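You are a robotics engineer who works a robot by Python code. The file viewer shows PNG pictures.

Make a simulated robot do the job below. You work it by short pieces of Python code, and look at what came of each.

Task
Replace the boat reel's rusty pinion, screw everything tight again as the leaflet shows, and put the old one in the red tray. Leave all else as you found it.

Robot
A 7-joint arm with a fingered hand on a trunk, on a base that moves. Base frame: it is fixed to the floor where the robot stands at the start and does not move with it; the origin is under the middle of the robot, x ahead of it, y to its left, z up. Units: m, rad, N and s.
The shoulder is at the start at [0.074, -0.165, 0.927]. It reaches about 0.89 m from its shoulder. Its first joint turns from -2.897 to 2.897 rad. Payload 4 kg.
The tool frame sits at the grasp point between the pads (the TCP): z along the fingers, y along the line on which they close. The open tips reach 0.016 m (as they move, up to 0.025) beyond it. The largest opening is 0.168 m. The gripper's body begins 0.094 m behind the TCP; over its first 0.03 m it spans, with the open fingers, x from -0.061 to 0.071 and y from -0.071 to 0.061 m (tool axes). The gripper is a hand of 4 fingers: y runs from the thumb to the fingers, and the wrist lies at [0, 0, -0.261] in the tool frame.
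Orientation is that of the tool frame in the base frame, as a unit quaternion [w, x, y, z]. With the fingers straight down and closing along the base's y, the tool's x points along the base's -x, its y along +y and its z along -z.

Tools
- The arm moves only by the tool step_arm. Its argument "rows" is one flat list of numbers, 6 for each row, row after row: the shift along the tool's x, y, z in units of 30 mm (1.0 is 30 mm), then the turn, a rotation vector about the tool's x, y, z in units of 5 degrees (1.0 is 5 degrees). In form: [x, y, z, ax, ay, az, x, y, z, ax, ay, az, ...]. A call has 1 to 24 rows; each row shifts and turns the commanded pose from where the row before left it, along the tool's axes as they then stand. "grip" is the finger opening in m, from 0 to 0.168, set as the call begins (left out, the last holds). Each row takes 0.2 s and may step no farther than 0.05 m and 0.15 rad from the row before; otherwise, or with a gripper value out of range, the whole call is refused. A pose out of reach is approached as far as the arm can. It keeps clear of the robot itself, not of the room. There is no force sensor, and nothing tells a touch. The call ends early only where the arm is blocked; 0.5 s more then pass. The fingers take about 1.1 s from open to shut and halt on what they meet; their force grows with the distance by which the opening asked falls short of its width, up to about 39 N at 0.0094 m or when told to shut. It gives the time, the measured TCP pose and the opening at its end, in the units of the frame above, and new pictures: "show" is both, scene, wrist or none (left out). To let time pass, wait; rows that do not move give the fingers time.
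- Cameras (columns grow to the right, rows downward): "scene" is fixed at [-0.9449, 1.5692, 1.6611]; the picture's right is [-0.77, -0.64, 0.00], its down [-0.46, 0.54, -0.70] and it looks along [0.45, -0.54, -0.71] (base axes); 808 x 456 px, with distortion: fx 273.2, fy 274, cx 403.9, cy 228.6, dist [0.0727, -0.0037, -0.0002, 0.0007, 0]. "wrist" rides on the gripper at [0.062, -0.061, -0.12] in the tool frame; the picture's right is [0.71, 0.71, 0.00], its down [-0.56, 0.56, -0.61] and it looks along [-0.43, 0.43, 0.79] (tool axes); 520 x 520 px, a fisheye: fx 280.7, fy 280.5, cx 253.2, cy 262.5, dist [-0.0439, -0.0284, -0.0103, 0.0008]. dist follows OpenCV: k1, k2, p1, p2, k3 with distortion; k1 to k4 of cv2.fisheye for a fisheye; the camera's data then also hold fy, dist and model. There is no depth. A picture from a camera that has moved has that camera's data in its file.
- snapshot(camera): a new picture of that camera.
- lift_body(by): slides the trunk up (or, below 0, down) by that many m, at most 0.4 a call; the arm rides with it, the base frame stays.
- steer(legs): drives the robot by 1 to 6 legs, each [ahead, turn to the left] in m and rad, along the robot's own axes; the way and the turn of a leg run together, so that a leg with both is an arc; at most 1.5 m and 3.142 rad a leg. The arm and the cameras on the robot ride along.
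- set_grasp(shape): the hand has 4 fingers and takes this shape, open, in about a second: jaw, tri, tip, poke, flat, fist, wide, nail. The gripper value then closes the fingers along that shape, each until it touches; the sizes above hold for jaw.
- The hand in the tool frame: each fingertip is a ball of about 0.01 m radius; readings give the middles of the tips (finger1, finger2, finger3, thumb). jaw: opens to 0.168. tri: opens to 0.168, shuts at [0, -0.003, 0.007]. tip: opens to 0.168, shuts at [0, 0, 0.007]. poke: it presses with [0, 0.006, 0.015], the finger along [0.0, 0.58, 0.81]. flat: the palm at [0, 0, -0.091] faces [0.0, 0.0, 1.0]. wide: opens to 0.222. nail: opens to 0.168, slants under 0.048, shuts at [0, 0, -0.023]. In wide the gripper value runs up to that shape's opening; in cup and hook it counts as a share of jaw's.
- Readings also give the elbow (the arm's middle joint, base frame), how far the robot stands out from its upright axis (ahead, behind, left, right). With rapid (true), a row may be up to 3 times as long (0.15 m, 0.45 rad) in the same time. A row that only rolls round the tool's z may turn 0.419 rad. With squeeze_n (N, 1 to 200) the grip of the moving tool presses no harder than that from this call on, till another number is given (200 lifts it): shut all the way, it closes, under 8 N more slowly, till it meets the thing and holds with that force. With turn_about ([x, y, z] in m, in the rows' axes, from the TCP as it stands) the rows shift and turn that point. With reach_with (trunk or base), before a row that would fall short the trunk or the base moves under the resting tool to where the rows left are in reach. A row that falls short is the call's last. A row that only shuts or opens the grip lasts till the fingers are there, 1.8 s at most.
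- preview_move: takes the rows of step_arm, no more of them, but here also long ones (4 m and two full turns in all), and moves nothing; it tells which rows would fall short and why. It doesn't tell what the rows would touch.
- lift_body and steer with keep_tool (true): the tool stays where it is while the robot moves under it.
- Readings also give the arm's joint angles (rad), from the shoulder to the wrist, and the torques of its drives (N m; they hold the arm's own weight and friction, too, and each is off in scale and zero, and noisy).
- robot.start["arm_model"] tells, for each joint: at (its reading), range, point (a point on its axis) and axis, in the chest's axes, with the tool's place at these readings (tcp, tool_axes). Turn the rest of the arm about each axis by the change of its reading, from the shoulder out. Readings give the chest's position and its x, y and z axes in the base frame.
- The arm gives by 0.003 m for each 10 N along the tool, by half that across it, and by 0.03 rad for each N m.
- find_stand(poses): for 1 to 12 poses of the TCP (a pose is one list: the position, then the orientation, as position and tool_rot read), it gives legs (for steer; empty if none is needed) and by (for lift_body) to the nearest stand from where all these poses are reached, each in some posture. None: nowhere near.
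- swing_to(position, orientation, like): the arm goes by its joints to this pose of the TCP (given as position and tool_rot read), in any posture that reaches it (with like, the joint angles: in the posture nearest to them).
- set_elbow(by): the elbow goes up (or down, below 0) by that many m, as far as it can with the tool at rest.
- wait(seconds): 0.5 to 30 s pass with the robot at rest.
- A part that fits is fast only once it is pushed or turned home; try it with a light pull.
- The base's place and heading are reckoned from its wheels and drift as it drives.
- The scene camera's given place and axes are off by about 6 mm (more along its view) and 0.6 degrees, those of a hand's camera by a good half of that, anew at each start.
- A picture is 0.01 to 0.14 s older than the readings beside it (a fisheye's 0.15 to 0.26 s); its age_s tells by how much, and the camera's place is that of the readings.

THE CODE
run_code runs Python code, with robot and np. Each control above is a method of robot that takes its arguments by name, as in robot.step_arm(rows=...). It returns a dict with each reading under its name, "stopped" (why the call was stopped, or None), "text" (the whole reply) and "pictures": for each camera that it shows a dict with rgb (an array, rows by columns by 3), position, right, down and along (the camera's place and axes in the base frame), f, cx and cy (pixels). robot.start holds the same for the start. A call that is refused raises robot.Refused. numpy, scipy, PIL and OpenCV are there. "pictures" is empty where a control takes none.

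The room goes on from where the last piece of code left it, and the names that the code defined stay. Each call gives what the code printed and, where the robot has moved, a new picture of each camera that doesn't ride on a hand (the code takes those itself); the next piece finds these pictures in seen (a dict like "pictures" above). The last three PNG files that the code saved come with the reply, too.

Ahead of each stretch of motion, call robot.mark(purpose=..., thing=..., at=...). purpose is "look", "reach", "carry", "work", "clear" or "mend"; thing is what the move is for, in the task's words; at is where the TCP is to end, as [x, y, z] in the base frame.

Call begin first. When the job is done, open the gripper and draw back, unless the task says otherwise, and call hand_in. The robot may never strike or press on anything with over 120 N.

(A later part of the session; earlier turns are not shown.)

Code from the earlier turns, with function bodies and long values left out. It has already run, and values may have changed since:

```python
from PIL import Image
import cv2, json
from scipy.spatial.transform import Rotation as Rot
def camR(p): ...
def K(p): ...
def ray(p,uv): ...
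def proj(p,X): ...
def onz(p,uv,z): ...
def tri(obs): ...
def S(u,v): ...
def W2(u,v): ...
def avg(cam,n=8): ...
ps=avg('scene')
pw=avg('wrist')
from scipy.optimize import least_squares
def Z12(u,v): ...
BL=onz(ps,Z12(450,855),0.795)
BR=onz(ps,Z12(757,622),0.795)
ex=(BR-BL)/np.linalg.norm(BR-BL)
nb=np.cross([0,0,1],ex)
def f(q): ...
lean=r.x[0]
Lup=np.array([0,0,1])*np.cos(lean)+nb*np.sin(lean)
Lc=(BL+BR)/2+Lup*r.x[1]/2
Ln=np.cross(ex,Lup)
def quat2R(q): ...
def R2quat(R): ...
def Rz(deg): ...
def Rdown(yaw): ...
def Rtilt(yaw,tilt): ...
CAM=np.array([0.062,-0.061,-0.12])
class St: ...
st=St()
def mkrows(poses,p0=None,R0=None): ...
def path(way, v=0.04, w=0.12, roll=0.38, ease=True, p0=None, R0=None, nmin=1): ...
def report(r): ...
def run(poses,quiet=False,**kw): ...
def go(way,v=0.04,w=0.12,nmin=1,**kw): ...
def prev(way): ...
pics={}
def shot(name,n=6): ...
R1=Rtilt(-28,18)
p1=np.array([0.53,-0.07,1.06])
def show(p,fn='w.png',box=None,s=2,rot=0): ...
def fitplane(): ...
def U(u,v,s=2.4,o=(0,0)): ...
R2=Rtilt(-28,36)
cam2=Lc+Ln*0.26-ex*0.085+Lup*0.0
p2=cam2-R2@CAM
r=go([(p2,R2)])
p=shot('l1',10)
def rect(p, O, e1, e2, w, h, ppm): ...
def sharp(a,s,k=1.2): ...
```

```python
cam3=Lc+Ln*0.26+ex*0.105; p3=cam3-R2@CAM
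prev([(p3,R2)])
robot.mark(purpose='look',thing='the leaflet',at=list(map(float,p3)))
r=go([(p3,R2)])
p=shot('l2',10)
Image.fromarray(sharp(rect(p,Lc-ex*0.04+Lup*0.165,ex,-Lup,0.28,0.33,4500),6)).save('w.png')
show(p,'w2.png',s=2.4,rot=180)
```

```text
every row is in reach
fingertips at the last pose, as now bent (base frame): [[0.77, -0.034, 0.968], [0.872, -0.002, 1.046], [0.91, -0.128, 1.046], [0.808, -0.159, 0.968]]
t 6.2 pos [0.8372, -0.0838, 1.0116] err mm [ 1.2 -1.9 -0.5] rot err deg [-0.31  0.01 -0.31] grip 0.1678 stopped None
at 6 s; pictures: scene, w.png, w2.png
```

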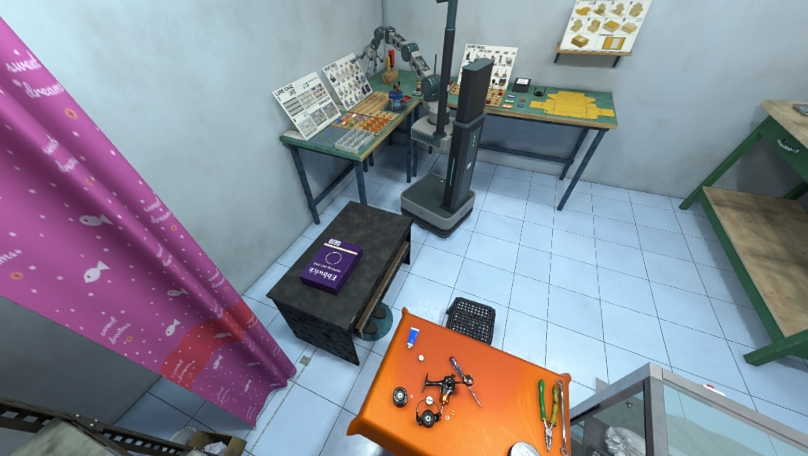

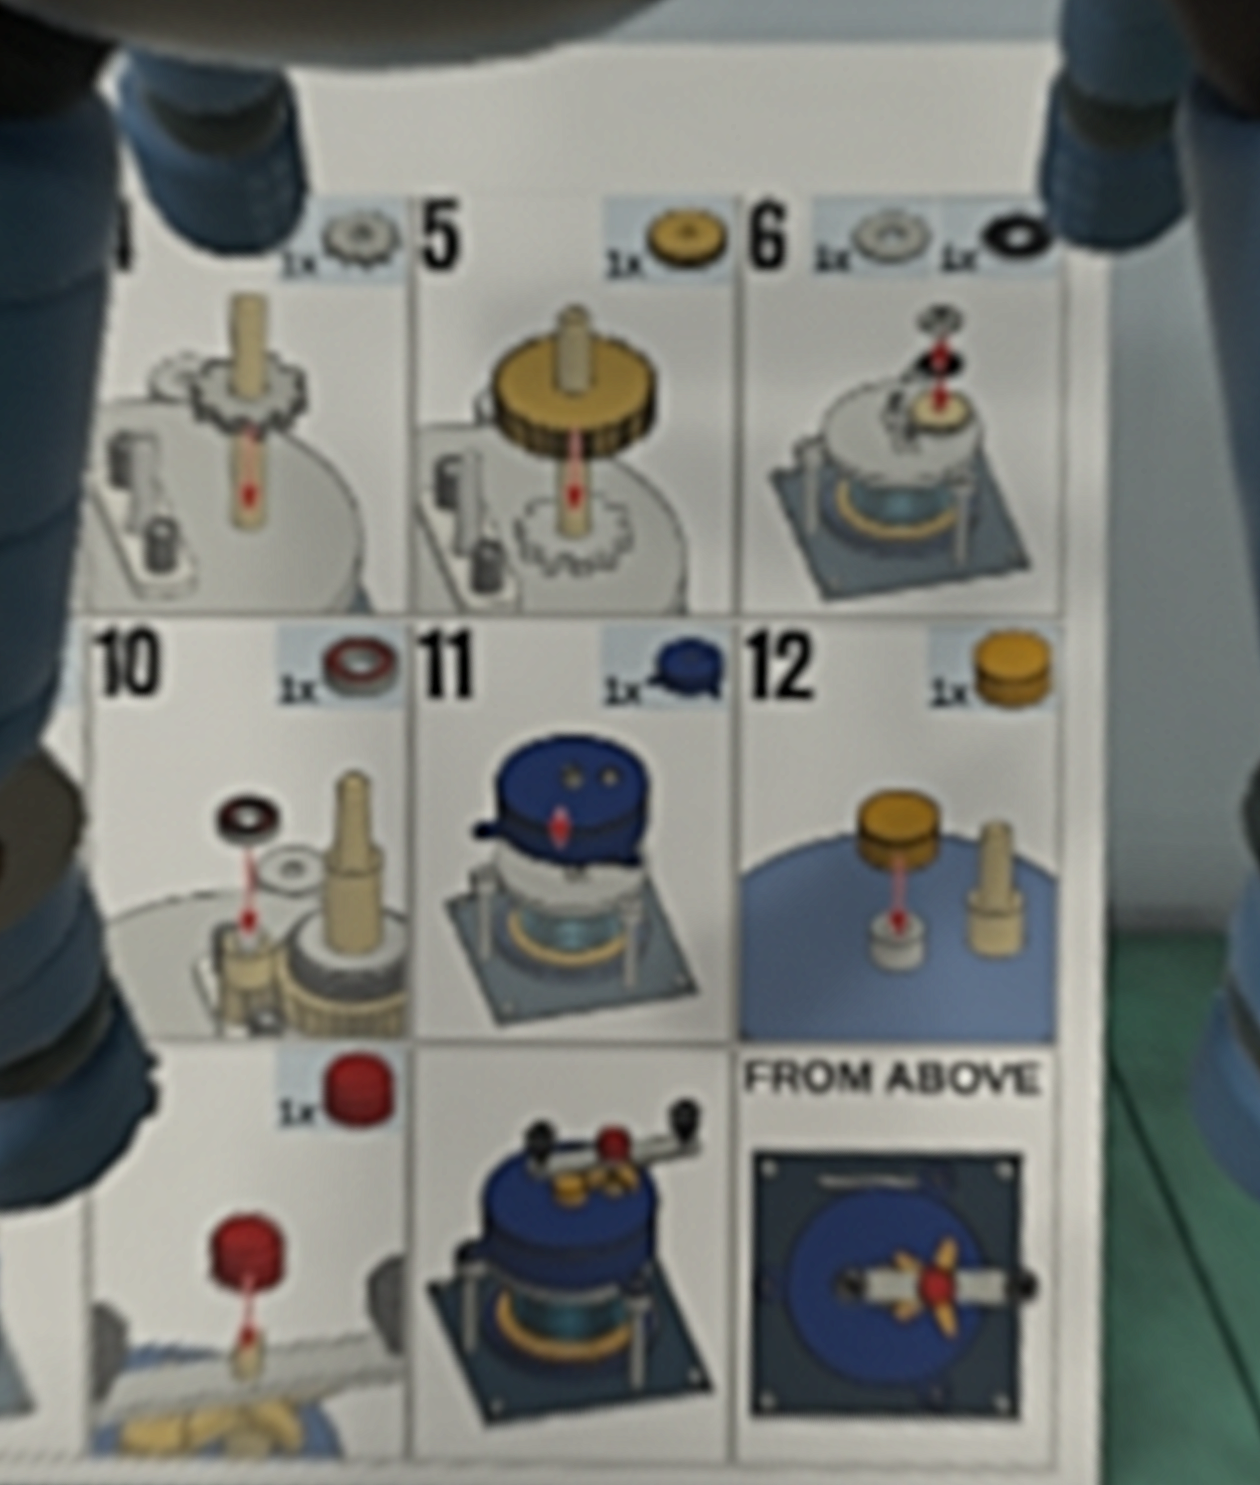

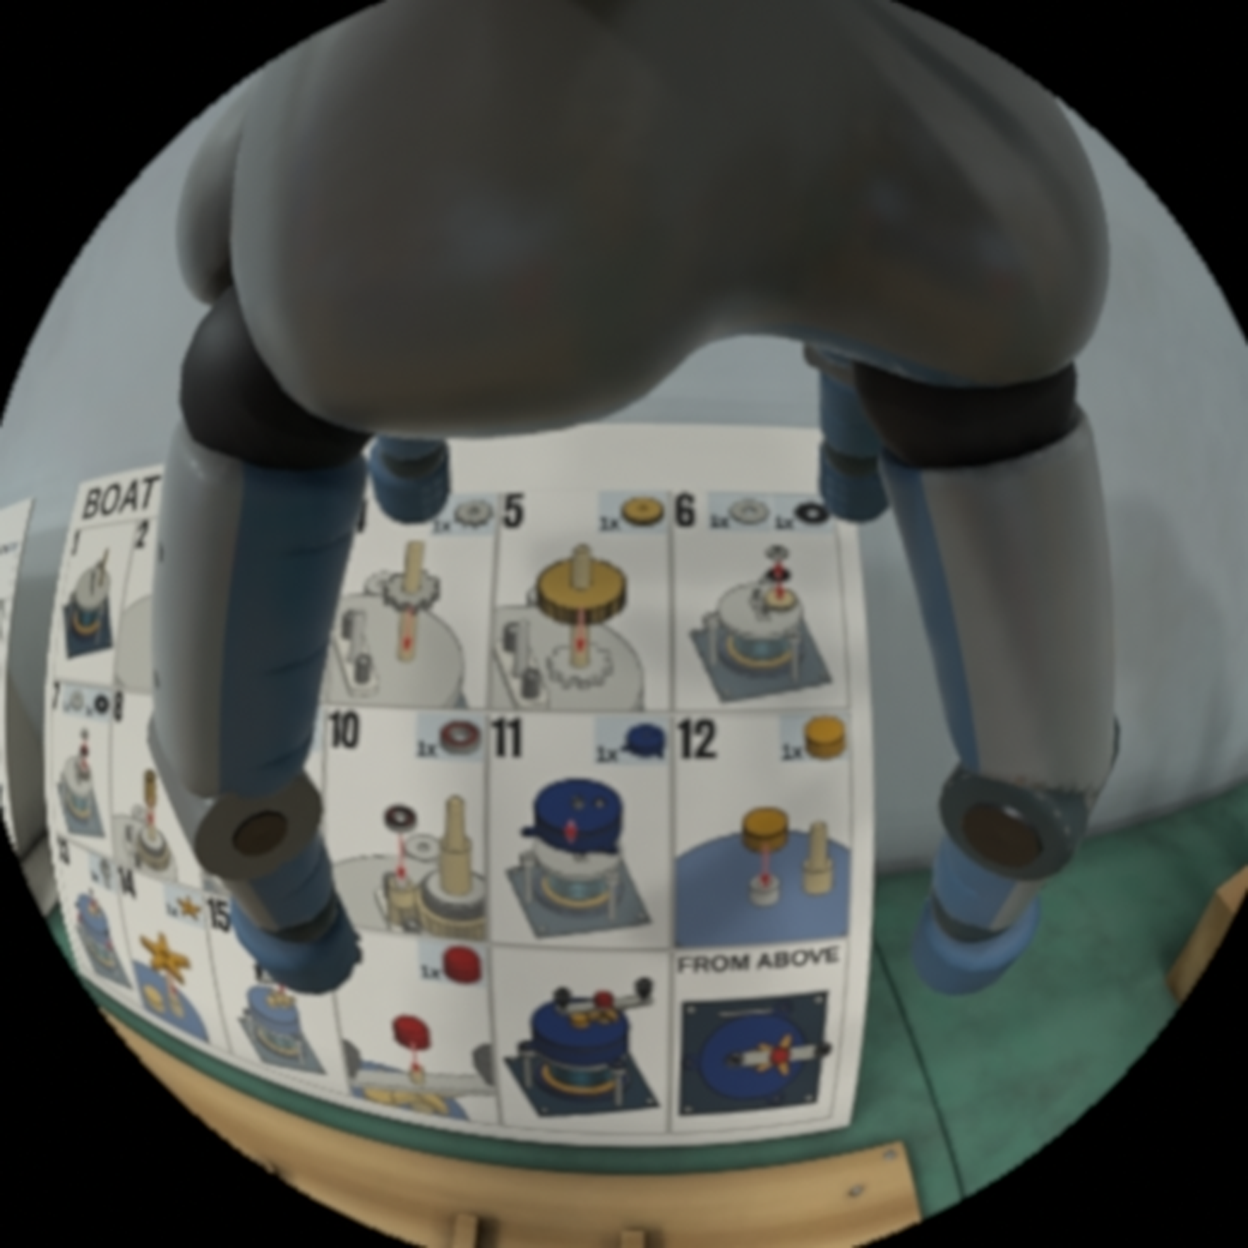

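```python
robot.mark(purpose='reach',thing='the red crank nut',at=[0.506,-0.08,0.95])
pA=np.array([0.70,-0.125,0.97]); RA=Rdown(-35)
prev([(pA,RA)])
r=go([(pA,RA)])
p=shot('b1',10)
show(p,'w.png',s=2.4)
```

```text
would fall short: row 1 (row 1: the arm can't take that pose from this posture; short by 0.097 m and 0.419 rad; another posture of the arm reaches the last pose; with reach_with the robot looks for a place from which the rows are in reach)
fingertips at the last pose, as now bent (base frame): [[0.624, -0.072, 0.963], [0.754, -0.049, 0.963], [0.776, -0.179, 0.963], [0.647, -0.201, 0.963]]
t 7.5 pos [0.7818, -0.0982, 0.995] err mm [81.8 26.8 25. ] rot err deg [  5.11 -22.17   4.07] grip 0.1678 stopped None
at 8 s; pictures: scene, w.png
```

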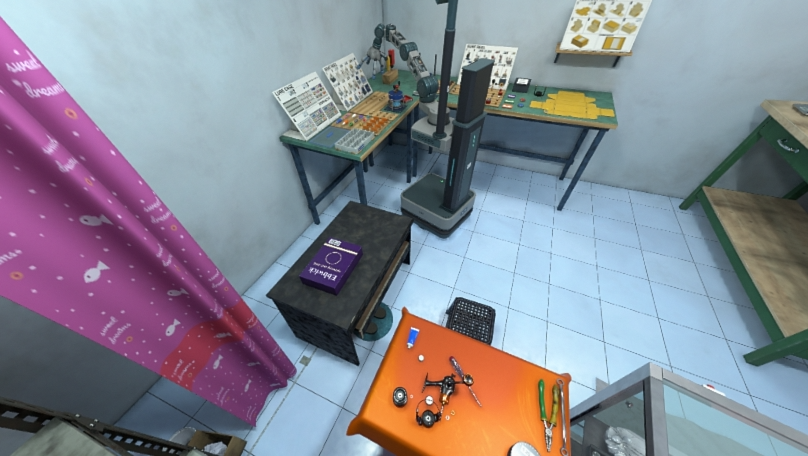

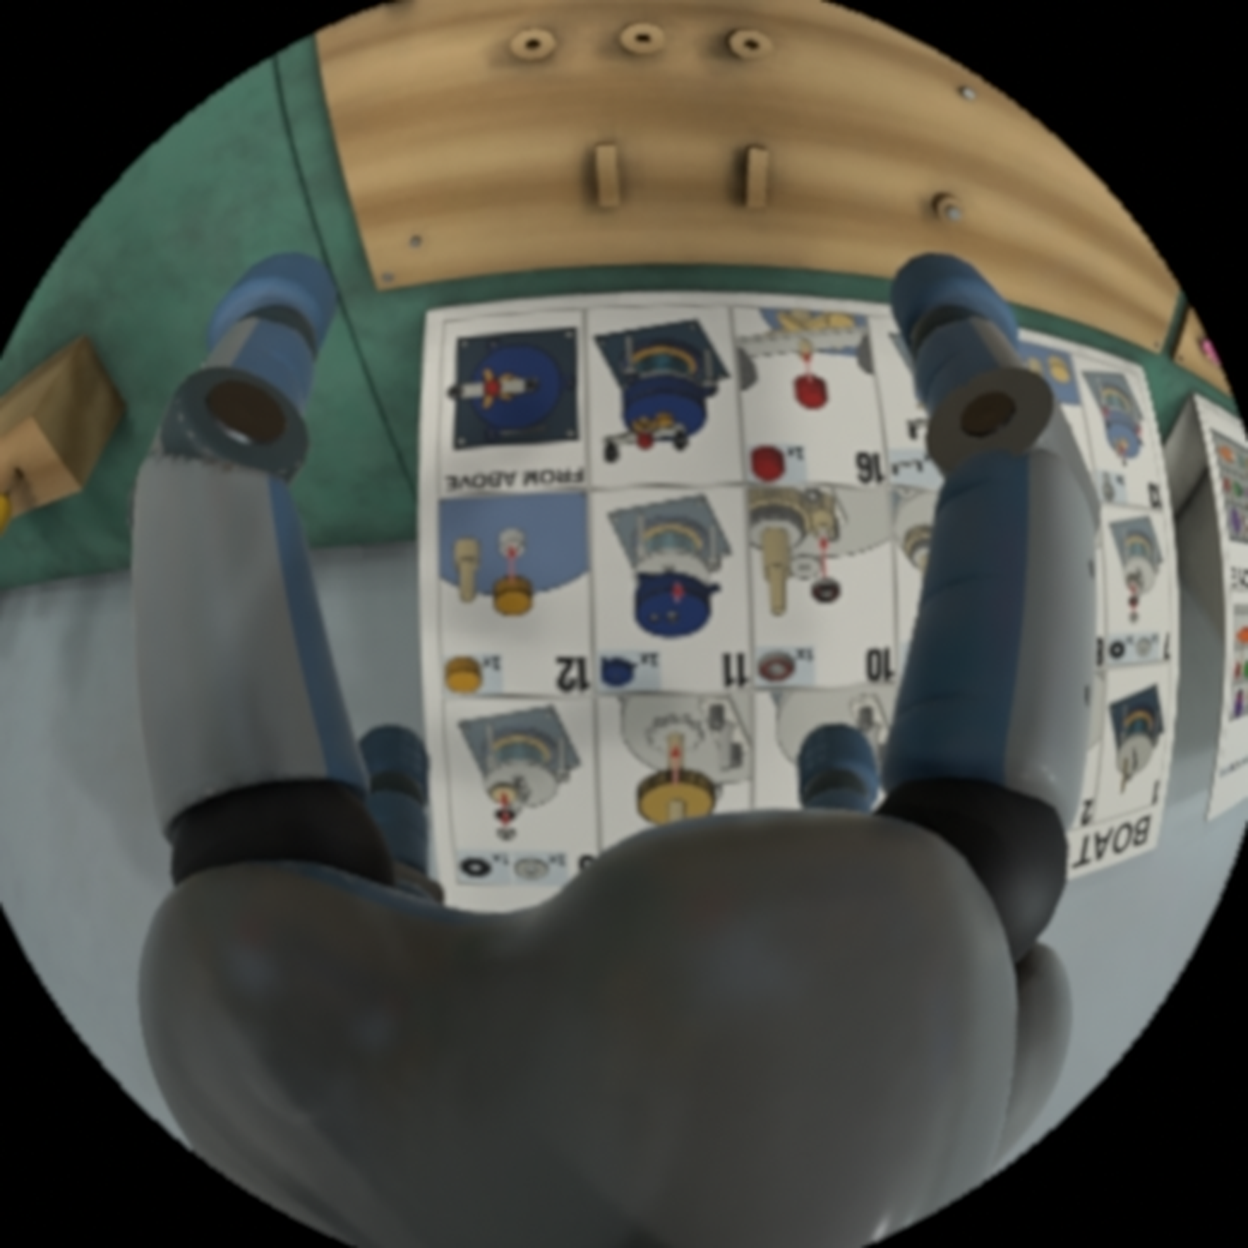

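```python
print(st.last['text'])
am=robot.start['arm_model']; q0=np.array(am['at']); rng=np.array(am['range'])
def fk(q,chest=(0,0,1.0057),full=False):
    T=np.eye(4); pts=[]
    for i in range(7):
        a=np.array(am['axis'][i]); a=a/np.linalg.norm(a); pt=np.array(am['point'][i]); R=Rot.from_rotvec(a*(q[i]-q0[i])).as_matrix()
        pts.append((T@np.r_[pt,1])[:3]+chest)
        M=np.eye(4); M[:3,:3]=R; M[:3,3]=pt-R@pt; T=T@M
    p=(T@np.r_[am['tcp'],1])[:3]+chest; R=T[:3,:3]@np.array(am['tool_axes']).T
    return (p,R,pts) if full else (p,R)
for n in ['a1','l1','l2','b1']:
    l=pics[n]['last']; q=l['joint angles']; pp,RR=fk(q,l['chest position']); print(n,q,pp-l['position'],np.degrees(Rot.from_matrix(RR@quat2R(l['tool_rot']).T).as_rotvec()))
print(fk(st.last['joint angles'],st.last['chest position'],True)[2])
```

```text
clock: 7.5
position: [0.7818, -0.0982, 0.995]
tool_rot: [0.17, 0.261, 0.945, 0.1]
grip_width: 0.1678
shape: jaw
fingertips: [[0.0928, 0.0005, 0.0069], [0.0004, 0.0929, 0.007], [-0.0928, -0.0001, 0.0069], [-0.0005, -0.0933, 0.0074]]
joint angles: [0.393, -0.161, 0.803, 0.623, -0.726, 1.29, -0.525]
joint torques: [0.46, -0.44, -25.12, -6.46, 0.16, -0.51, -0.03]
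elbow: [0.4224, -0.1117, 1.1602]
out of reach, approached as far as the arm can: row 3 (row 3: the arm can't take that pose from this posture; short by 0.007 m and 0.035 rad)
joints allow a turn about the tool's z of: [3.665, -2.443]
trunk travel left (down, up): [-0.491, 0.099]
robot x, y, heading: [-0.0005, -0.0021, 0.003]
stands out: [0.877, 0.255, 0.267, 0.267]
chest position: [0.0005, -0.0003, 1.0057]
chest axes: [[1.0, 0.0, -0.0001], [0.0, 1.0, 0.0002], [0.0001, -0.0002, 1.0]]
a1 [1.161, -1.295, 0.047, 1.51, -0.171, 1.271, -0.777] [ 0.0002 -0.0006 -0.0009] [-0.0694  0.0451  0.1357]
l1 [0.668, -1.025, 0.623, 0.991, 0.065, 0.904, -0.787] [ 0.0004  0.0015 -0.0005] [-0.0741  0.128  -0.0309]
l2 [0.578, -0.428, 0.846, 0.611, -0.517, 1.045, -0.696] [-0.0011 -0.0009  0.0008] [0.0804 0.0065 0.0314]
b1 [0.393, -0.161, 0.803, 0.623, -0.726, 1.29, -0.525] [0.0022 0.     0.0011] [-0.0297 -0.2086  0.0344]
[array([ 0.0605, -0.0003,  0.846 ]), array([ 0.2138, -0.0638,  0.926 ]), array([ 0.2138, -0.0638,  1.0058]), array([ 0.4217, -0.1129,  1.1621]), array([ 0.6203, -0.1599,  1.2282]), array([ 0.6857, -0.1242,  1.2362]), array([ 0.712 , -0.1172,  1.1718])]
at 8 s; pictures: none, as the robot has not moved
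```

```python
a1=pics['a1']; b1=pics['b1']
print('yellow top',tri([(ps,Z12(937,195)),(a1,U(68,722))]))
print('yellow bottom',tri([(ps,Z12(943,365)),(a1,U(97,627))]))
print('red top',tri([(ps,Z12(975,120)),(a1,U(22,748))]))
print('red bottom',tri([(ps,Z12(985,300)),(a1,U(45,650))]))
print('hole y',tri([(b1,U(17,472)),(a1,U(106,610))]))
print('holder corner',tri([(b1,U(82,340)),(ps,Z12(945,540))]), onz(b1,U(82,340),0.79),onz(b1,U(125,412),0.79))
print('legs',onz(pw,W2(433,255),0),onz(pw,W2(380,229),0),onz(ps,S(596,730),0),onz(ps,S(618,706),0),onz(pw,W2(750,430),0),onz(ps,S(228,895),0))
print('base corners',onz(pw,W2(550,175),0.2),onz(pw,W2(705,353),0.2),onz(pw,W2(730,60),0.2))
print('plate',[onz(a1,U(*q),0.795) for q in [(537,65),(790,78)]])
print('bolt',tri([(a1,U(537,65)),(pw,U(568,251,5,(120,200)))]),tri([(a1,U(790,78)),(pw,U(893,387,5,(120,200)))]))
print('tubes',[tri([(a1,U(*a)),(b1,U(*b))]) for a,b in [((418,422),(533,44)),((477,418),(643,38)),((538,415),(750,44))]])
print('board corner',tri([(a1,U(348,540)),(b1,U(377,290))]))
p=seen['scene']
Image.fromarray(avg('scene')['rgb'][60:250,370:520]).resize((1050,1330),Image.LANCZOS).save('s.png')
```

```text
yellow top (array([ 0.9301, -0.4499,  0.9861]), [array([0.1, 0.8]), array([-0.5,  2.4])])
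yellow bottom (array([ 0.9312, -0.4523,  0.8828]), [array([0.2, 0.4]), array([0.1, 1.5])])
red top (array([ 0.9748, -0.5405,  1.0122]), [array([-0. ,  0.2]), array([-0.2,  0.4])])
red bottom (array([ 0.9798, -0.5523,  0.8971]), [array([0.1, 0.1]), array([-0. ,  0.5])])
hole y (array([ 0.9134, -0.4389,  0.8668]), [array([-0.7,  1.2]), array([ 0.5, -0.8])])
holder corner (array([ 0.8694, -0.3903,  0.7995]), [array([3.7, 1.7]), array([ 0.9, -0.2])]) [ 0.872  -0.4075  0.79  ] [ 0.9406 -0.3831  0.79  ]
legs [ 0.4987 -0.2601  0.    ] [ 0.5284 -0.3842  0.    ] [ 0.5076 -0.2391  0.    ] [ 0.5305 -0.3585  0.    ] [0.2442 0.5619 0.    ] [0.7349 0.7434 0.    ]
base corners [ 0.2135 -0.23    0.2   ] [0.2239 0.2084 0.2   ] [-0.2336 -0.2218  0.2   ]
plate [array([ 0.454 , -0.1336,  0.795 ]), array([ 0.4168, -0.0136,  0.795 ])]
bolt (array([ 0.4537, -0.1334,  0.7986]), [array([-0.1,  0.1]), array([ 0.1, -0. ])]) (array([ 0.4169, -0.0145,  0.7978]), [array([-0.1,  0. ]), array([0.1, 0. ])])
tubes [(array([ 0.6964, -0.1483,  0.815 ]), [array([0.8, 0.2]), array([-1.4, -0.2])]), (array([ 0.6847, -0.1111,  0.8153]), [array([0.9, 0.3]), array([-1.6, -0.5])]), (array([ 0.673 , -0.0743,  0.8155]), [array([1. , 0.5]), array([-1.7, -0.8])])]
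board corner (array([ 0.8316, -0.1951,  0.8102]), [array([0.9, 0. ]), array([-1.5,  0. ])])
at 8 s; pictures: s.png
```

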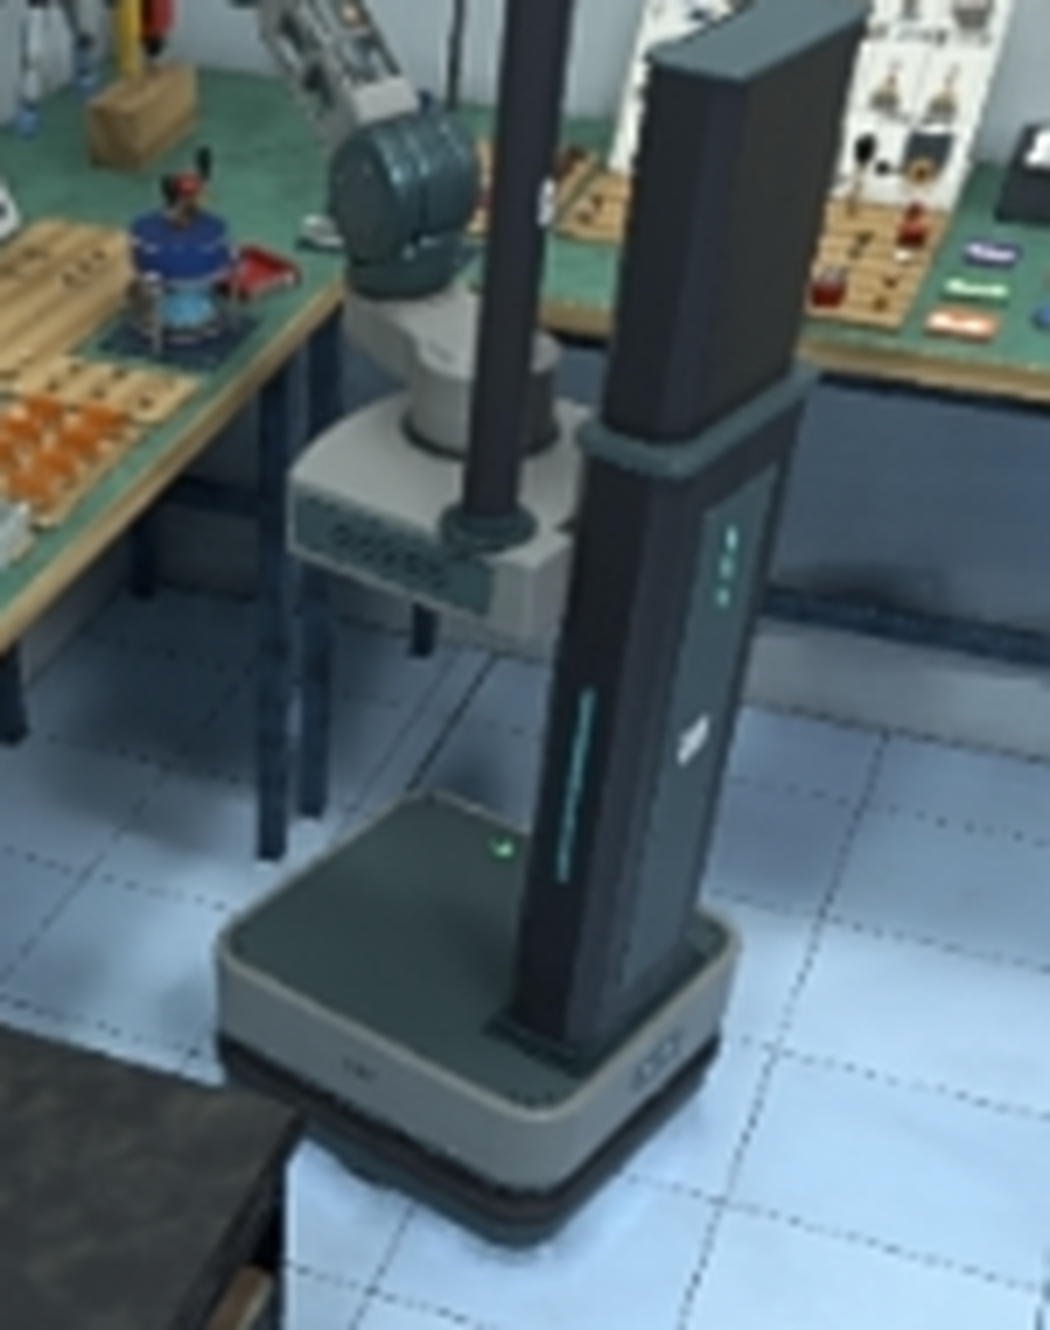

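```python
from PIL import ImageDraw
def overlay(p,polys,fn,box=None,s=3,col='yellow',pts=None,rot=0):
    im=Image.fromarray(p['rgb']); 
    if box is None: box=(0,0,im.width,im.height)
    im=im.crop(box).resize((int((box[2]-box[0])*s),int((box[3]-box[1])*s)),Image.LANCZOS); d=ImageDraw.Draw(im)
    for P in polys:
        uv=(proj(p,np.array(P))+.5-np.array(box[:2]))*s-.5
        d.line([tuple(x) for x in uv],fill=col,width=1)
    if pts is not None:
        for X in pts:
            x,y=(proj(p,np.array(X))+.5-np.array(box[:2]))*s-.5; d.line([(x-5,y),(x+5,y)],fill='cyan'); d.line([(x,y-5),(x,y+5)],fill='cyan')
    if rot: im=im.rotate(rot)
    im.save(fn); return im
def boxl(x0,x1,y0,y1,z0,z1):
    return [[(x0,y0,z),(x1,y0,z),(x1,y1,z),(x0,y1,z),(x0,y0,z)] for z in (z0,z1)]+[[(x,y,z0),(x,y,z1)] for x in (x0,x1) for y in (y0,y1)]
sc=avg('scene')
overlay(sc,boxl(-0.12,0.17,-0.15,0.15,0.68,0.78)+boxl(-0.255,0.255,-0.255,0.255,0.0,0.2),'s.png',(370,60,520,250),7,pts=[(0.06,0,0.846),(0.2138,-0.0638,1.0058),st.last['position']])
show(pw,'w.png',(60,50,260,200),7)
print('rod top',[onz(ps,Z12(1317,155),z) for z in (1.05,1.1)], 'rod2 base',onz(pw,W2(200,222),0.81),onz(ps,S(693,380),0.8))
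print('chest',[onz(sc,U(*q,7,(370,60)),0.78) for q in [(292,472),(497,565),(370,405)]])
```

```text
rod top [array([ 0.6324, -0.5049,  1.05  ]), array([ 0.5033, -0.3352,  1.1   ])] rod2 base [ 0.4056 -0.4342  0.81  ] [ 0.4272 -0.4432  0.8   ]
chest [array([0.2256, 0.0917, 0.78  ]), array([-0.043 ,  0.1171,  0.78  ]), array([ 0.2588, -0.0814,  0.78  ])]
at 8 s; pictures: s.png, w.png
```

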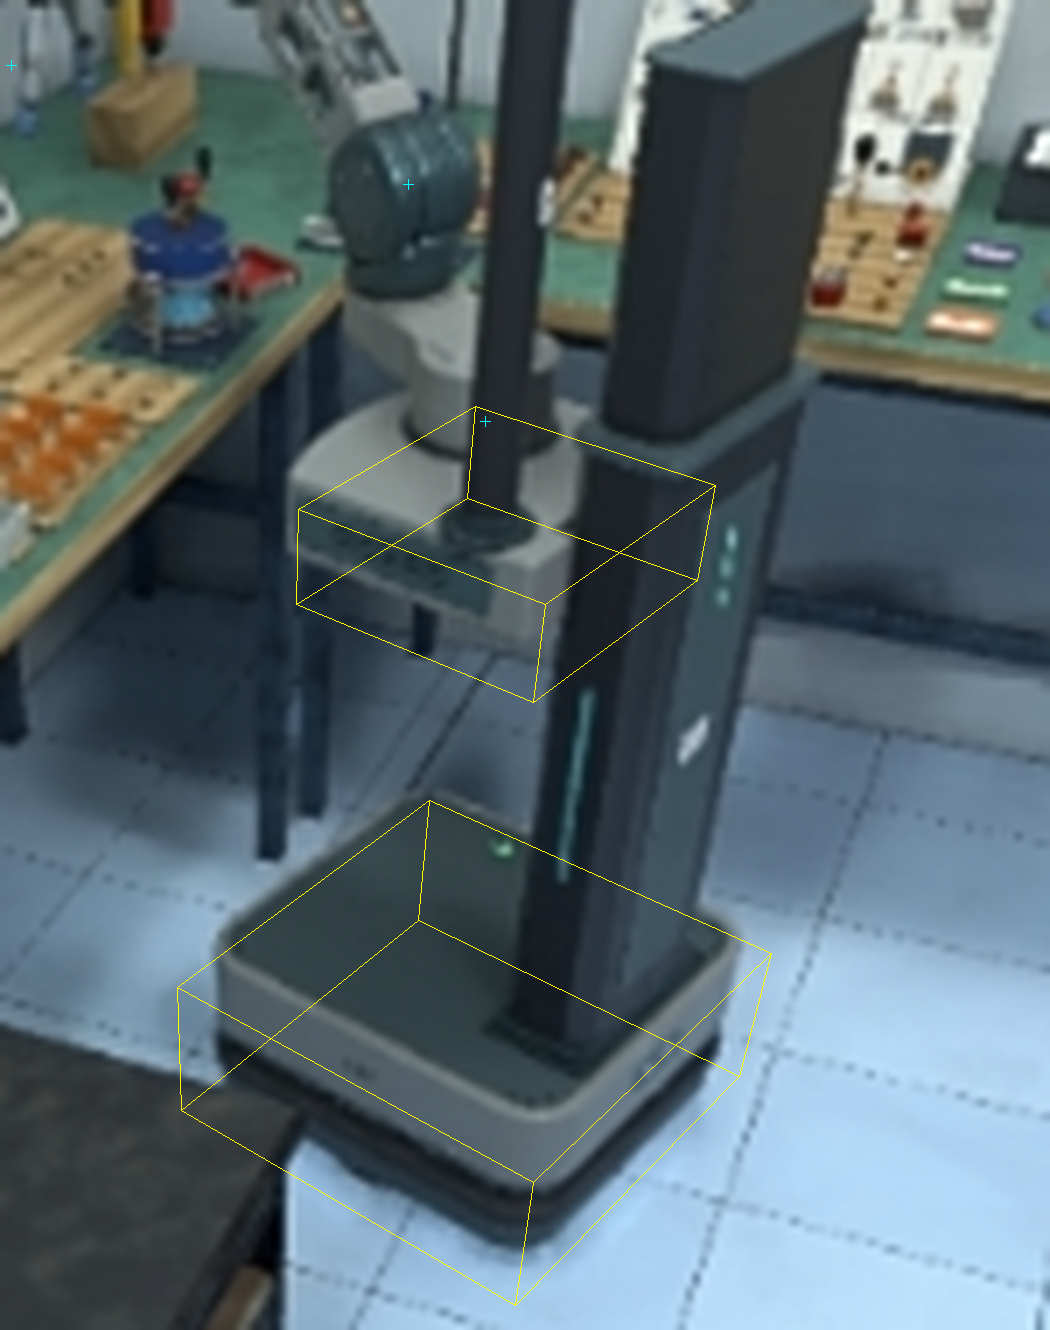

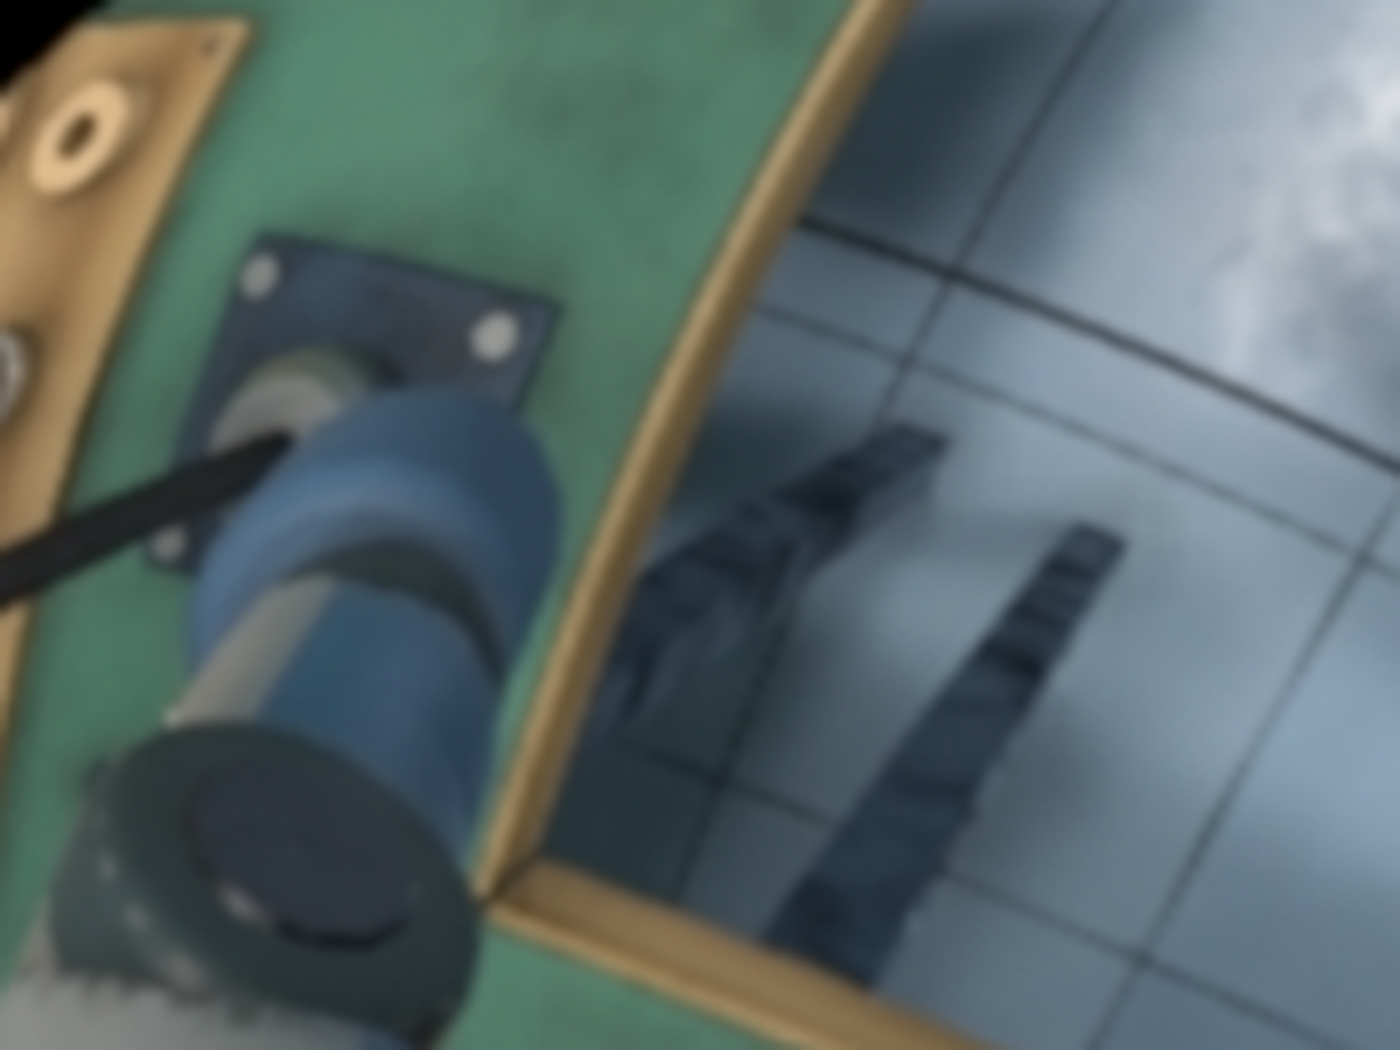

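```python
Hb=np.radians(17.2); eu=np.array([np.cos(Hb),np.sin(Hb),0]); ev=np.array([-np.sin(Hb),np.cos(Hb),0]); ez=np.array([0,0,1.])
def uv(X): X=np.array(X); return np.array([X[0]*eu[0]+X[1]*eu[1],X[0]*ev[0]+X[1]*ev[1]]+list(X[2:]))
def xy(u,v,z=0): return u*eu+v*ev+z*ez
legs=[onz(pw,U(*q,7,(60,50)),0) for q in [(1075,520),(1127,540),(900,420),(950,440)]]
print(legs,[uv(l) for l in legs])
print('edges',[uv(onz(pw,U(*q,7,(60,50)),0.792)) for q in [(478,893),(855,5),(720,985)]])
for z in (0.80,0.82,0.84): print(z,[onz(sc,U(*q,7,(370,60)),z)[:2] for q in [(292,472),(497,565),(370,405)]])
def simpath(legs_,n=20):
    x,y,h=0,0,0; out=[]
    for a,t in legs_:
        for i in range(n):
            x+=a/n*np.cos(h+t/n/2); y+=a/n*np.sin(h+t/n/2); h+=t/n; out.append((x,y,h))
    return np.array(out)
def clear(o,pt):
    x,y,h=o; d=np.array(pt[:2])-[x,y]; l=np.abs([d@[np.cos(h),np.sin(h)],d@[-np.sin(h),np.cos(h)]]); r=0.05
    return np.linalg.norm(np.maximum(l-(np.array([0.255,0.255])-r),0))-r
for L in ([[0,-0.785],[0.257,0.175]],[[0,-0.87],[0.255,0.33]],[[0,-0.95],[0.255,0.45]]):
    P=simpath(L); e=P[-1]; ax=np.array([e[0]+0.06*np.cos(e[2]),e[1]+0.06*np.sin(e[2]),0])
    print(L,e,uv(ax),min(clear(o,l) for o in P for l in legs),np.linalg.norm(ax[:2]-[0.92,-0.445]))
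print(robot.find_stand(poses=[[0.92,-0.445,0.96]+R2quat(Rdown(-60)),[0.92,-0.445,1.04]+R2quat(Rdown(-60))])['text'])
```

```text
[array([ 0.4963, -0.2801,  0.    ]), array([ 0.4849, -0.2484,  0.    ]), array([ 0.517 , -0.4038,  0.    ]), array([ 0.5073, -0.3716,  0.    ])] [array([ 0.3912, -0.4143,  0.    ]), array([ 0.3898, -0.3807,  0.    ]), array([ 0.3745, -0.5387,  0.    ]), array([ 0.3747, -0.505 ,  0.    ])]
edges [array([ 0.3509, -0.4605,  0.792 ]), array([ 0.1442, -0.4612,  0.792 ]), array([ 0.3495, -0.4008,  0.792 ])]
0.8 [array([0.1991, 0.1252]), array([-0.0635,  0.1501]), array([ 0.2315, -0.044 ])]
0.82 [array([0.1725, 0.1588]), array([-0.084,  0.183]), array([ 0.2042, -0.0065])]
0.84 [array([0.1459, 0.1923]), array([-0.1044,  0.216 ]), array([0.1768, 0.031 ])]
[[0, -0.785], [0.257, 0.175]] [ 0.1967 -0.1649 -0.61  ] [ 0.176 -0.263  0.   ] 0.029078139814324985 0.7174981842246668
[[0, -0.87], [0.255, 0.33]] [ 0.1933 -0.1645 -0.54  ] [ 0.1761 -0.259   0.    ] 0.03823624798211821 0.7198792540324008
[[0, -0.95], [0.255, 0.45]] [ 0.1893 -0.1677 -0.5   ] [ 0.173  -0.2592  0.    ] 0.04316506204036495 0.7221993882663009
legs: None
by: None
at 8 s; pictures: scene
```

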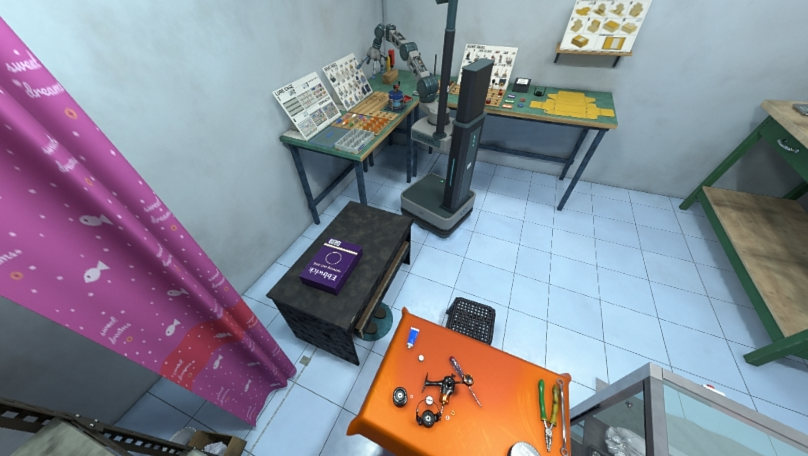

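```python
def Rlean(yaw,tilt,az):
    a=np.radians(az); return Rot.from_rotvec(np.array([np.sin(a),-np.cos(a),0])*np.radians(tilt)).as_matrix()@Rdown(yaw)
for t in (8,15,20,25,30,45,60,90):
    R=Rlean(-65,t,-20)
    r=robot.find_stand(poses=[[0.92,-0.445,0.96]+R2quat(R),[0.92,-0.445,1.03]+R2quat(R)])
    L=r['legs']; s=''
    if L:
        e=simpath(L)[-1]; ax=np.array([e[0]+0.06*np.cos(e[2]),e[1]+0.06*np.sin(e[2]),0]); s=(e,uv(ax),np.linalg.norm(ax[:2]-[0.92,-0.445]))
    print(t,L,r['by'],s)
```

```text
8 None None 
15 None None 
20 None None 
25 [[0.0, -0.983], [0.2704, 0.0], [0.0, 0.983]] 0.0 (array([ 0.1499, -0.225 ,  0.    ]), array([ 0.134, -0.277,  0.   ]), np.float64(0.7433513013697902))
30 [[0.0, -0.983], [0.2704, 0.0], [0.0, 0.983]] 0.0 (array([ 0.1499, -0.225 ,  0.    ]), array([ 0.134, -0.277,  0.   ]), np.float64(0.7433513013697902))
45 [[0.0, -0.785], [0.2121, 0.0], [0.0, 0.785]] 0.0 (array([ 0.15  , -0.1499,  0.    ]), array([ 0.1563, -0.2053,  0.    ]), np.float64(0.7688439361382104))
60 [[0.0, -1.107], [0.1677, 0.0], [0.0, 1.107]] 0.0 (array([ 0.075, -0.15 ,  0.   ]), array([ 0.0846, -0.1832,  0.    ]), np.float64(0.8385868062465024))
90 [[0.075, 0.0]] 0.0 (array([0.075, 0.   , 0.   ]), array([ 0.129 , -0.0399,  0.    ]), np.float64(0.9023580220732789))
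at 8 s; pictures: scene
```

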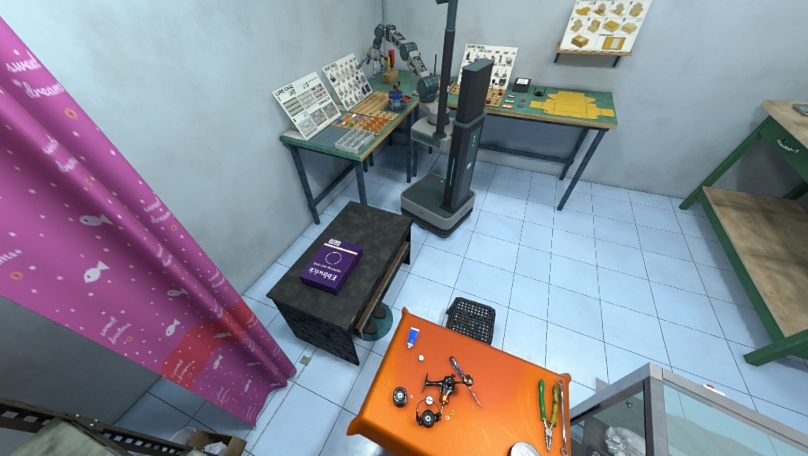

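```python
def sync(r=None):
    r=r or st.last; st.last=r; st.p=np.array(r['position']); st.R=quat2R(r['tool_rot'])
robot.mark(purpose='reach',thing='the boat reel (a stand that also reaches the screwdriver)',at=[0.782,-0.098,0.995])
r=robot.lift_body(by=0.098,keep_tool=True); sync(r); print(r['text'])
sc2=avg('scene')
overlay(sc2,boxl(-0.075,0.19,-0.15,0.15,0.81,0.905),'s.png',(370,50,520,190),8,pts=[(0.06,0,0.945)])
```

```text
clock: 9.7
position: [0.7822, -0.0982, 0.9947]
tool_rot: [0.17, 0.261, 0.945, 0.099]
grip_width: 0.1678
shape: jaw
fingertips: [[0.0928, 0.0005, 0.0069], [0.0004, 0.0929, 0.007], [-0.0928, -0.0001, 0.0069], [-0.0005, -0.0933, 0.0074]]
joint angles: [0.829, -0.719, 1.297, 0.04, -0.792, 1.374, -0.333]
joint torques: [-0.25, 0.53, -28.68, -5.99, 0.12, -0.39, 0.0]
elbow: [0.4338, -0.1498, 1.141]
trunk travel left (down, up): [-0.589, 0.001]
robot x, y, heading: [-0.0005, -0.0021, 0.003]
stands out: [0.878, 0.255, 0.267, 0.267]
chest position: [0.0002, -0.0004, 1.1025]
chest axes: [[1.0, 0.0, -0.0003], [0.0, 1.0, 0.0], [0.0003, 0.0, 1.0]]
at 10 s; pictures: scene, s.png
```

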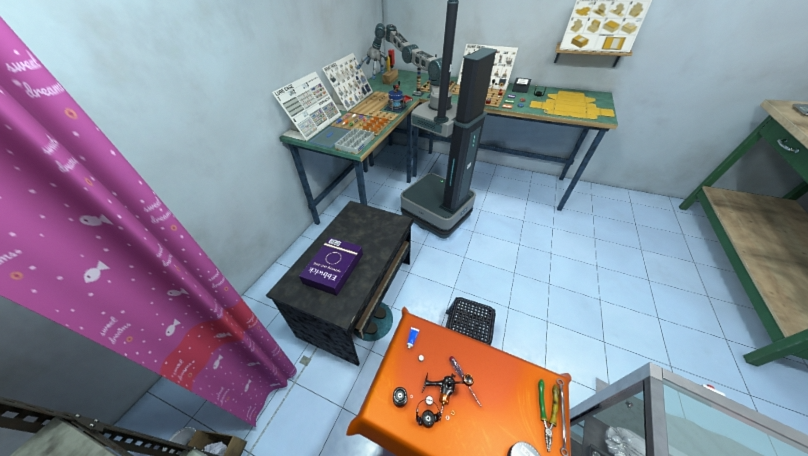

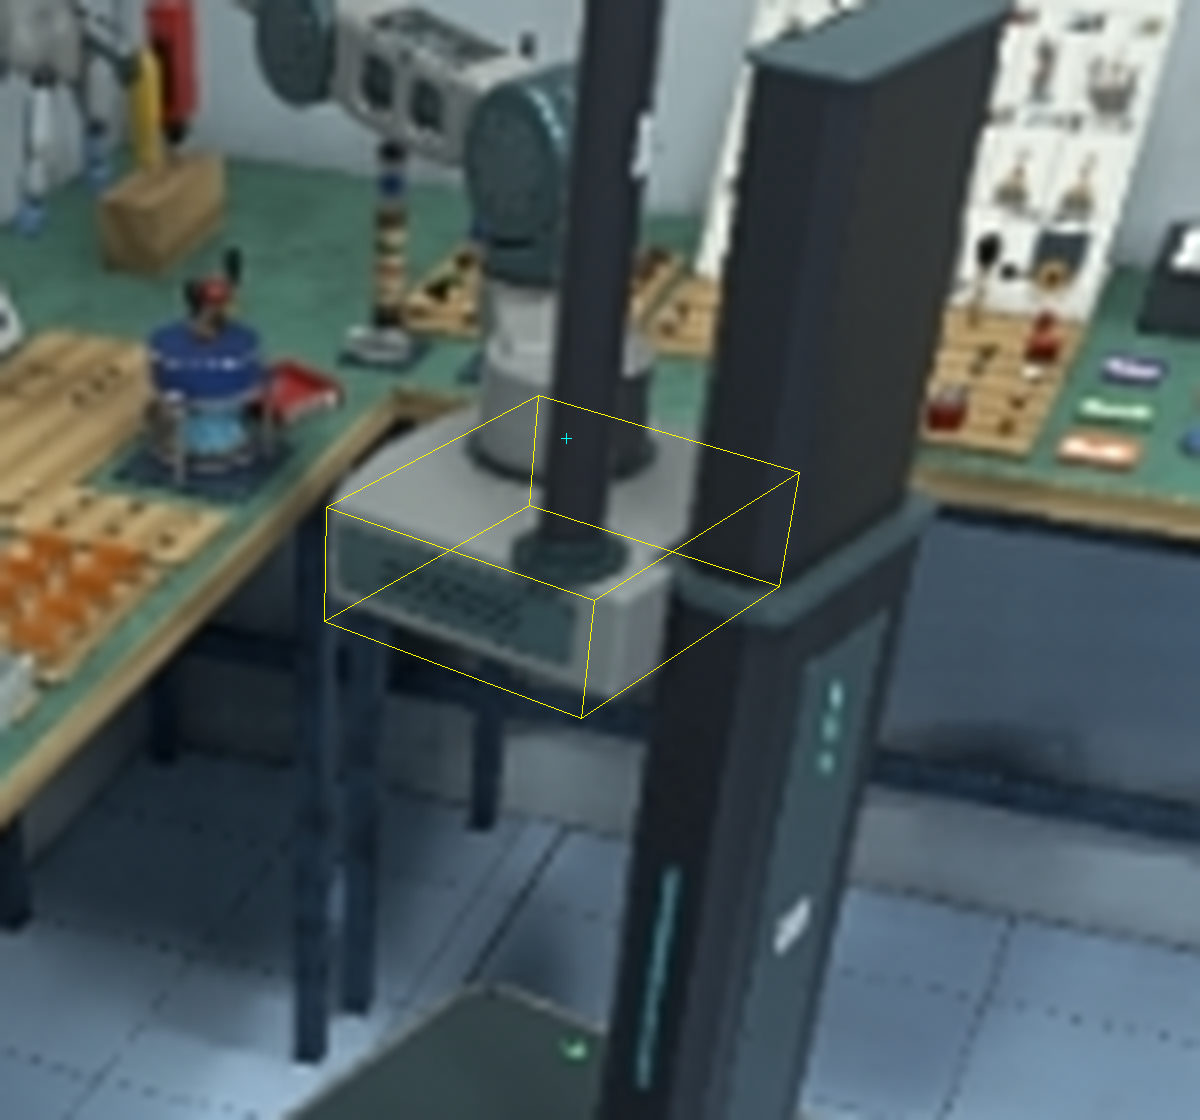

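```python
from scipy.optimize import minimize
tgt=xy(0.155,-0.262)[:2]; 
for hb in (-30,-35):
  hf=np.radians(hb)+Hb
  for a in (-1.0,-1.1,-1.2,-1.3):
    def ff(x):
        e=simpath([[0,a],[x[0],0],[x[1],hf-a-x[2]*0],[x[2],0]])[-1]; return np.r_[e[:2]+0.06*np.array([np.cos(e[2]),np.sin(e[2])])-tgt,1e-3*np.minimum(x,0)*1000,1e-3*x[2]]
    s=least_squares(ff,[0.1,0.1,0.0]); x=s.x; L=[[0,a],[x[0],0],[x[1],hf-a],[x[2],0]]; P=simpath(L)
    cc=[uv([o[0]+0.175*np.cos(o[2])-0.15*np.sin(o[2]),o[1]+0.175*np.sin(o[2])+0.15*np.cos(o[2]),0])[0] for o in P]
    cr=[uv([o[0]+0.175*np.cos(o[2])+0.15*np.sin(o[2]),o[1]+0.175*np.sin(o[2])-0.15*np.cos(o[2]),0])[1] for o in P]
    print(hb,np.round(L,3).tolist(),s.cost,round(min(clear(o,l) for o in P for l in legs),3),round(max(cc),3),round(min(cr),3))
print('low table',onz(ps,(411,222),0.45),onz(ps,(350,201),0.45))
```

```text
-30 [[0.0, -1.0], [0.16, 0.0], [0.101, 0.777], [0.0, 0.0]] 9.192108277384591e-21 0.068 0.33 -0.45
-30 [[0.0, -1.1], [0.114, 0.0], [0.151, 0.877], [-0.0, 0.0]] 2.325546097223984e-20 0.068 0.33 -0.449
-30 [[0.0, -1.2], [0.076, 0.0], [0.192, 0.977], [0.0, 0.0]] 2.255785887875547e-20 0.068 0.33 -0.449
-30 [[0.0, -1.3], [0.045, 0.0], [0.225, 1.077], [-0.0, 0.0]] 1.4219895681193582e-19 0.068 0.33 -0.449
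-35 [[0.0, -1.0], [0.133, 0.0], [0.124, 0.689], [-0.0, 0.0]] 1.289557964328647e-21 0.065 0.335 -0.451
-35 [[0.0, -1.1], [0.085, 0.0], [0.175, 0.789], [-0.0, 0.0]] 2.6412633818708953e-21 0.065 0.335 -0.451
-35 [[0.0, -1.2], [0.047, 0.0], [0.215, 0.889], [-0.0, 0.0]] 5.2664899907000575e-20 0.065 0.335 -0.451
-35 [[0.0, -1.3], [0.016, 0.0], [0.247, 0.989], [-0.0, 0.0]] 8.307538484911321e-21 0.065 0.335 -0.451
low table [-0.1696  0.5735  0.45  ] [0.285  0.6822 0.45  ]
at 10 s; pictures: none, as the robot has not moved
```

```python
tgt=xy(0.158,-0.275)[:2]; hf=np.radians(-28)+Hb; a=-1.02
def ff(x):
    e=simpath([[0,a],[x[0],0],[x[1],hf-a]])[-1]; return e[:2]+0.06*np.array([np.cos(e[2]),np.sin(e[2])])-tgt
x=least_squares(ff,[0.1,0.1]).x; L=[[0,a],[float(x[0]),0],[float(x[1]),float(hf-a)]]; P=simpath(L); print(L,P[-1],min(clear(o,l) for o in P for l in legs))
r=robot.steer(legs=L,keep_tool=True); sync(r); print(r['text'])
p=shot('c0'); show(p)
Image.fromarray(avg('scene')['rgb'][0:230,300:520]).resize((1100,1150),Image.LANCZOS).save('s.png')
```

```text
[[0, -1.02], [0.1733577709437108, 0], [0.10330024653401552, 0.8315044407846124]] [ 0.1733 -0.2047 -0.1885] 0.05926658717237725
clock: 29.2
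position: [0.7835, -0.0987, 0.9957]
tool_rot: [0.169, 0.257, 0.946, 0.102]
grip_width: 0.1678
shape: jaw
fingertips: [[0.0928, 0.0005, 0.0069], [0.0004, 0.0929, 0.007], [-0.0928, -0.0001, 0.0069], [-0.0005, -0.0933, 0.0074]]
joint angles: [1.388, -2.173, 1.285, 0.082, 0.607, 1.358, -1.066]
joint torques: [0.01, 0.02, -28.68, -6.55, -0.25, -0.46, 0.01]
elbow: [0.4464, -0.2366, 1.1466]
trunk travel left (down, up): [-0.59, 0.0]
robot x, y, heading: [0.1705, -0.2026, -0.192]
stands out: [0.681, 0.262, 0.323, 0.267]
chest position: [0.1726, -0.2058, 1.1058]
chest axes: [[0.9821, -0.1884, 0.0], [0.1884, 0.9821, 0.0], [0.0, 0.0, 1.0]]
at 29 s; pictures: scene, w.png, s.png
```

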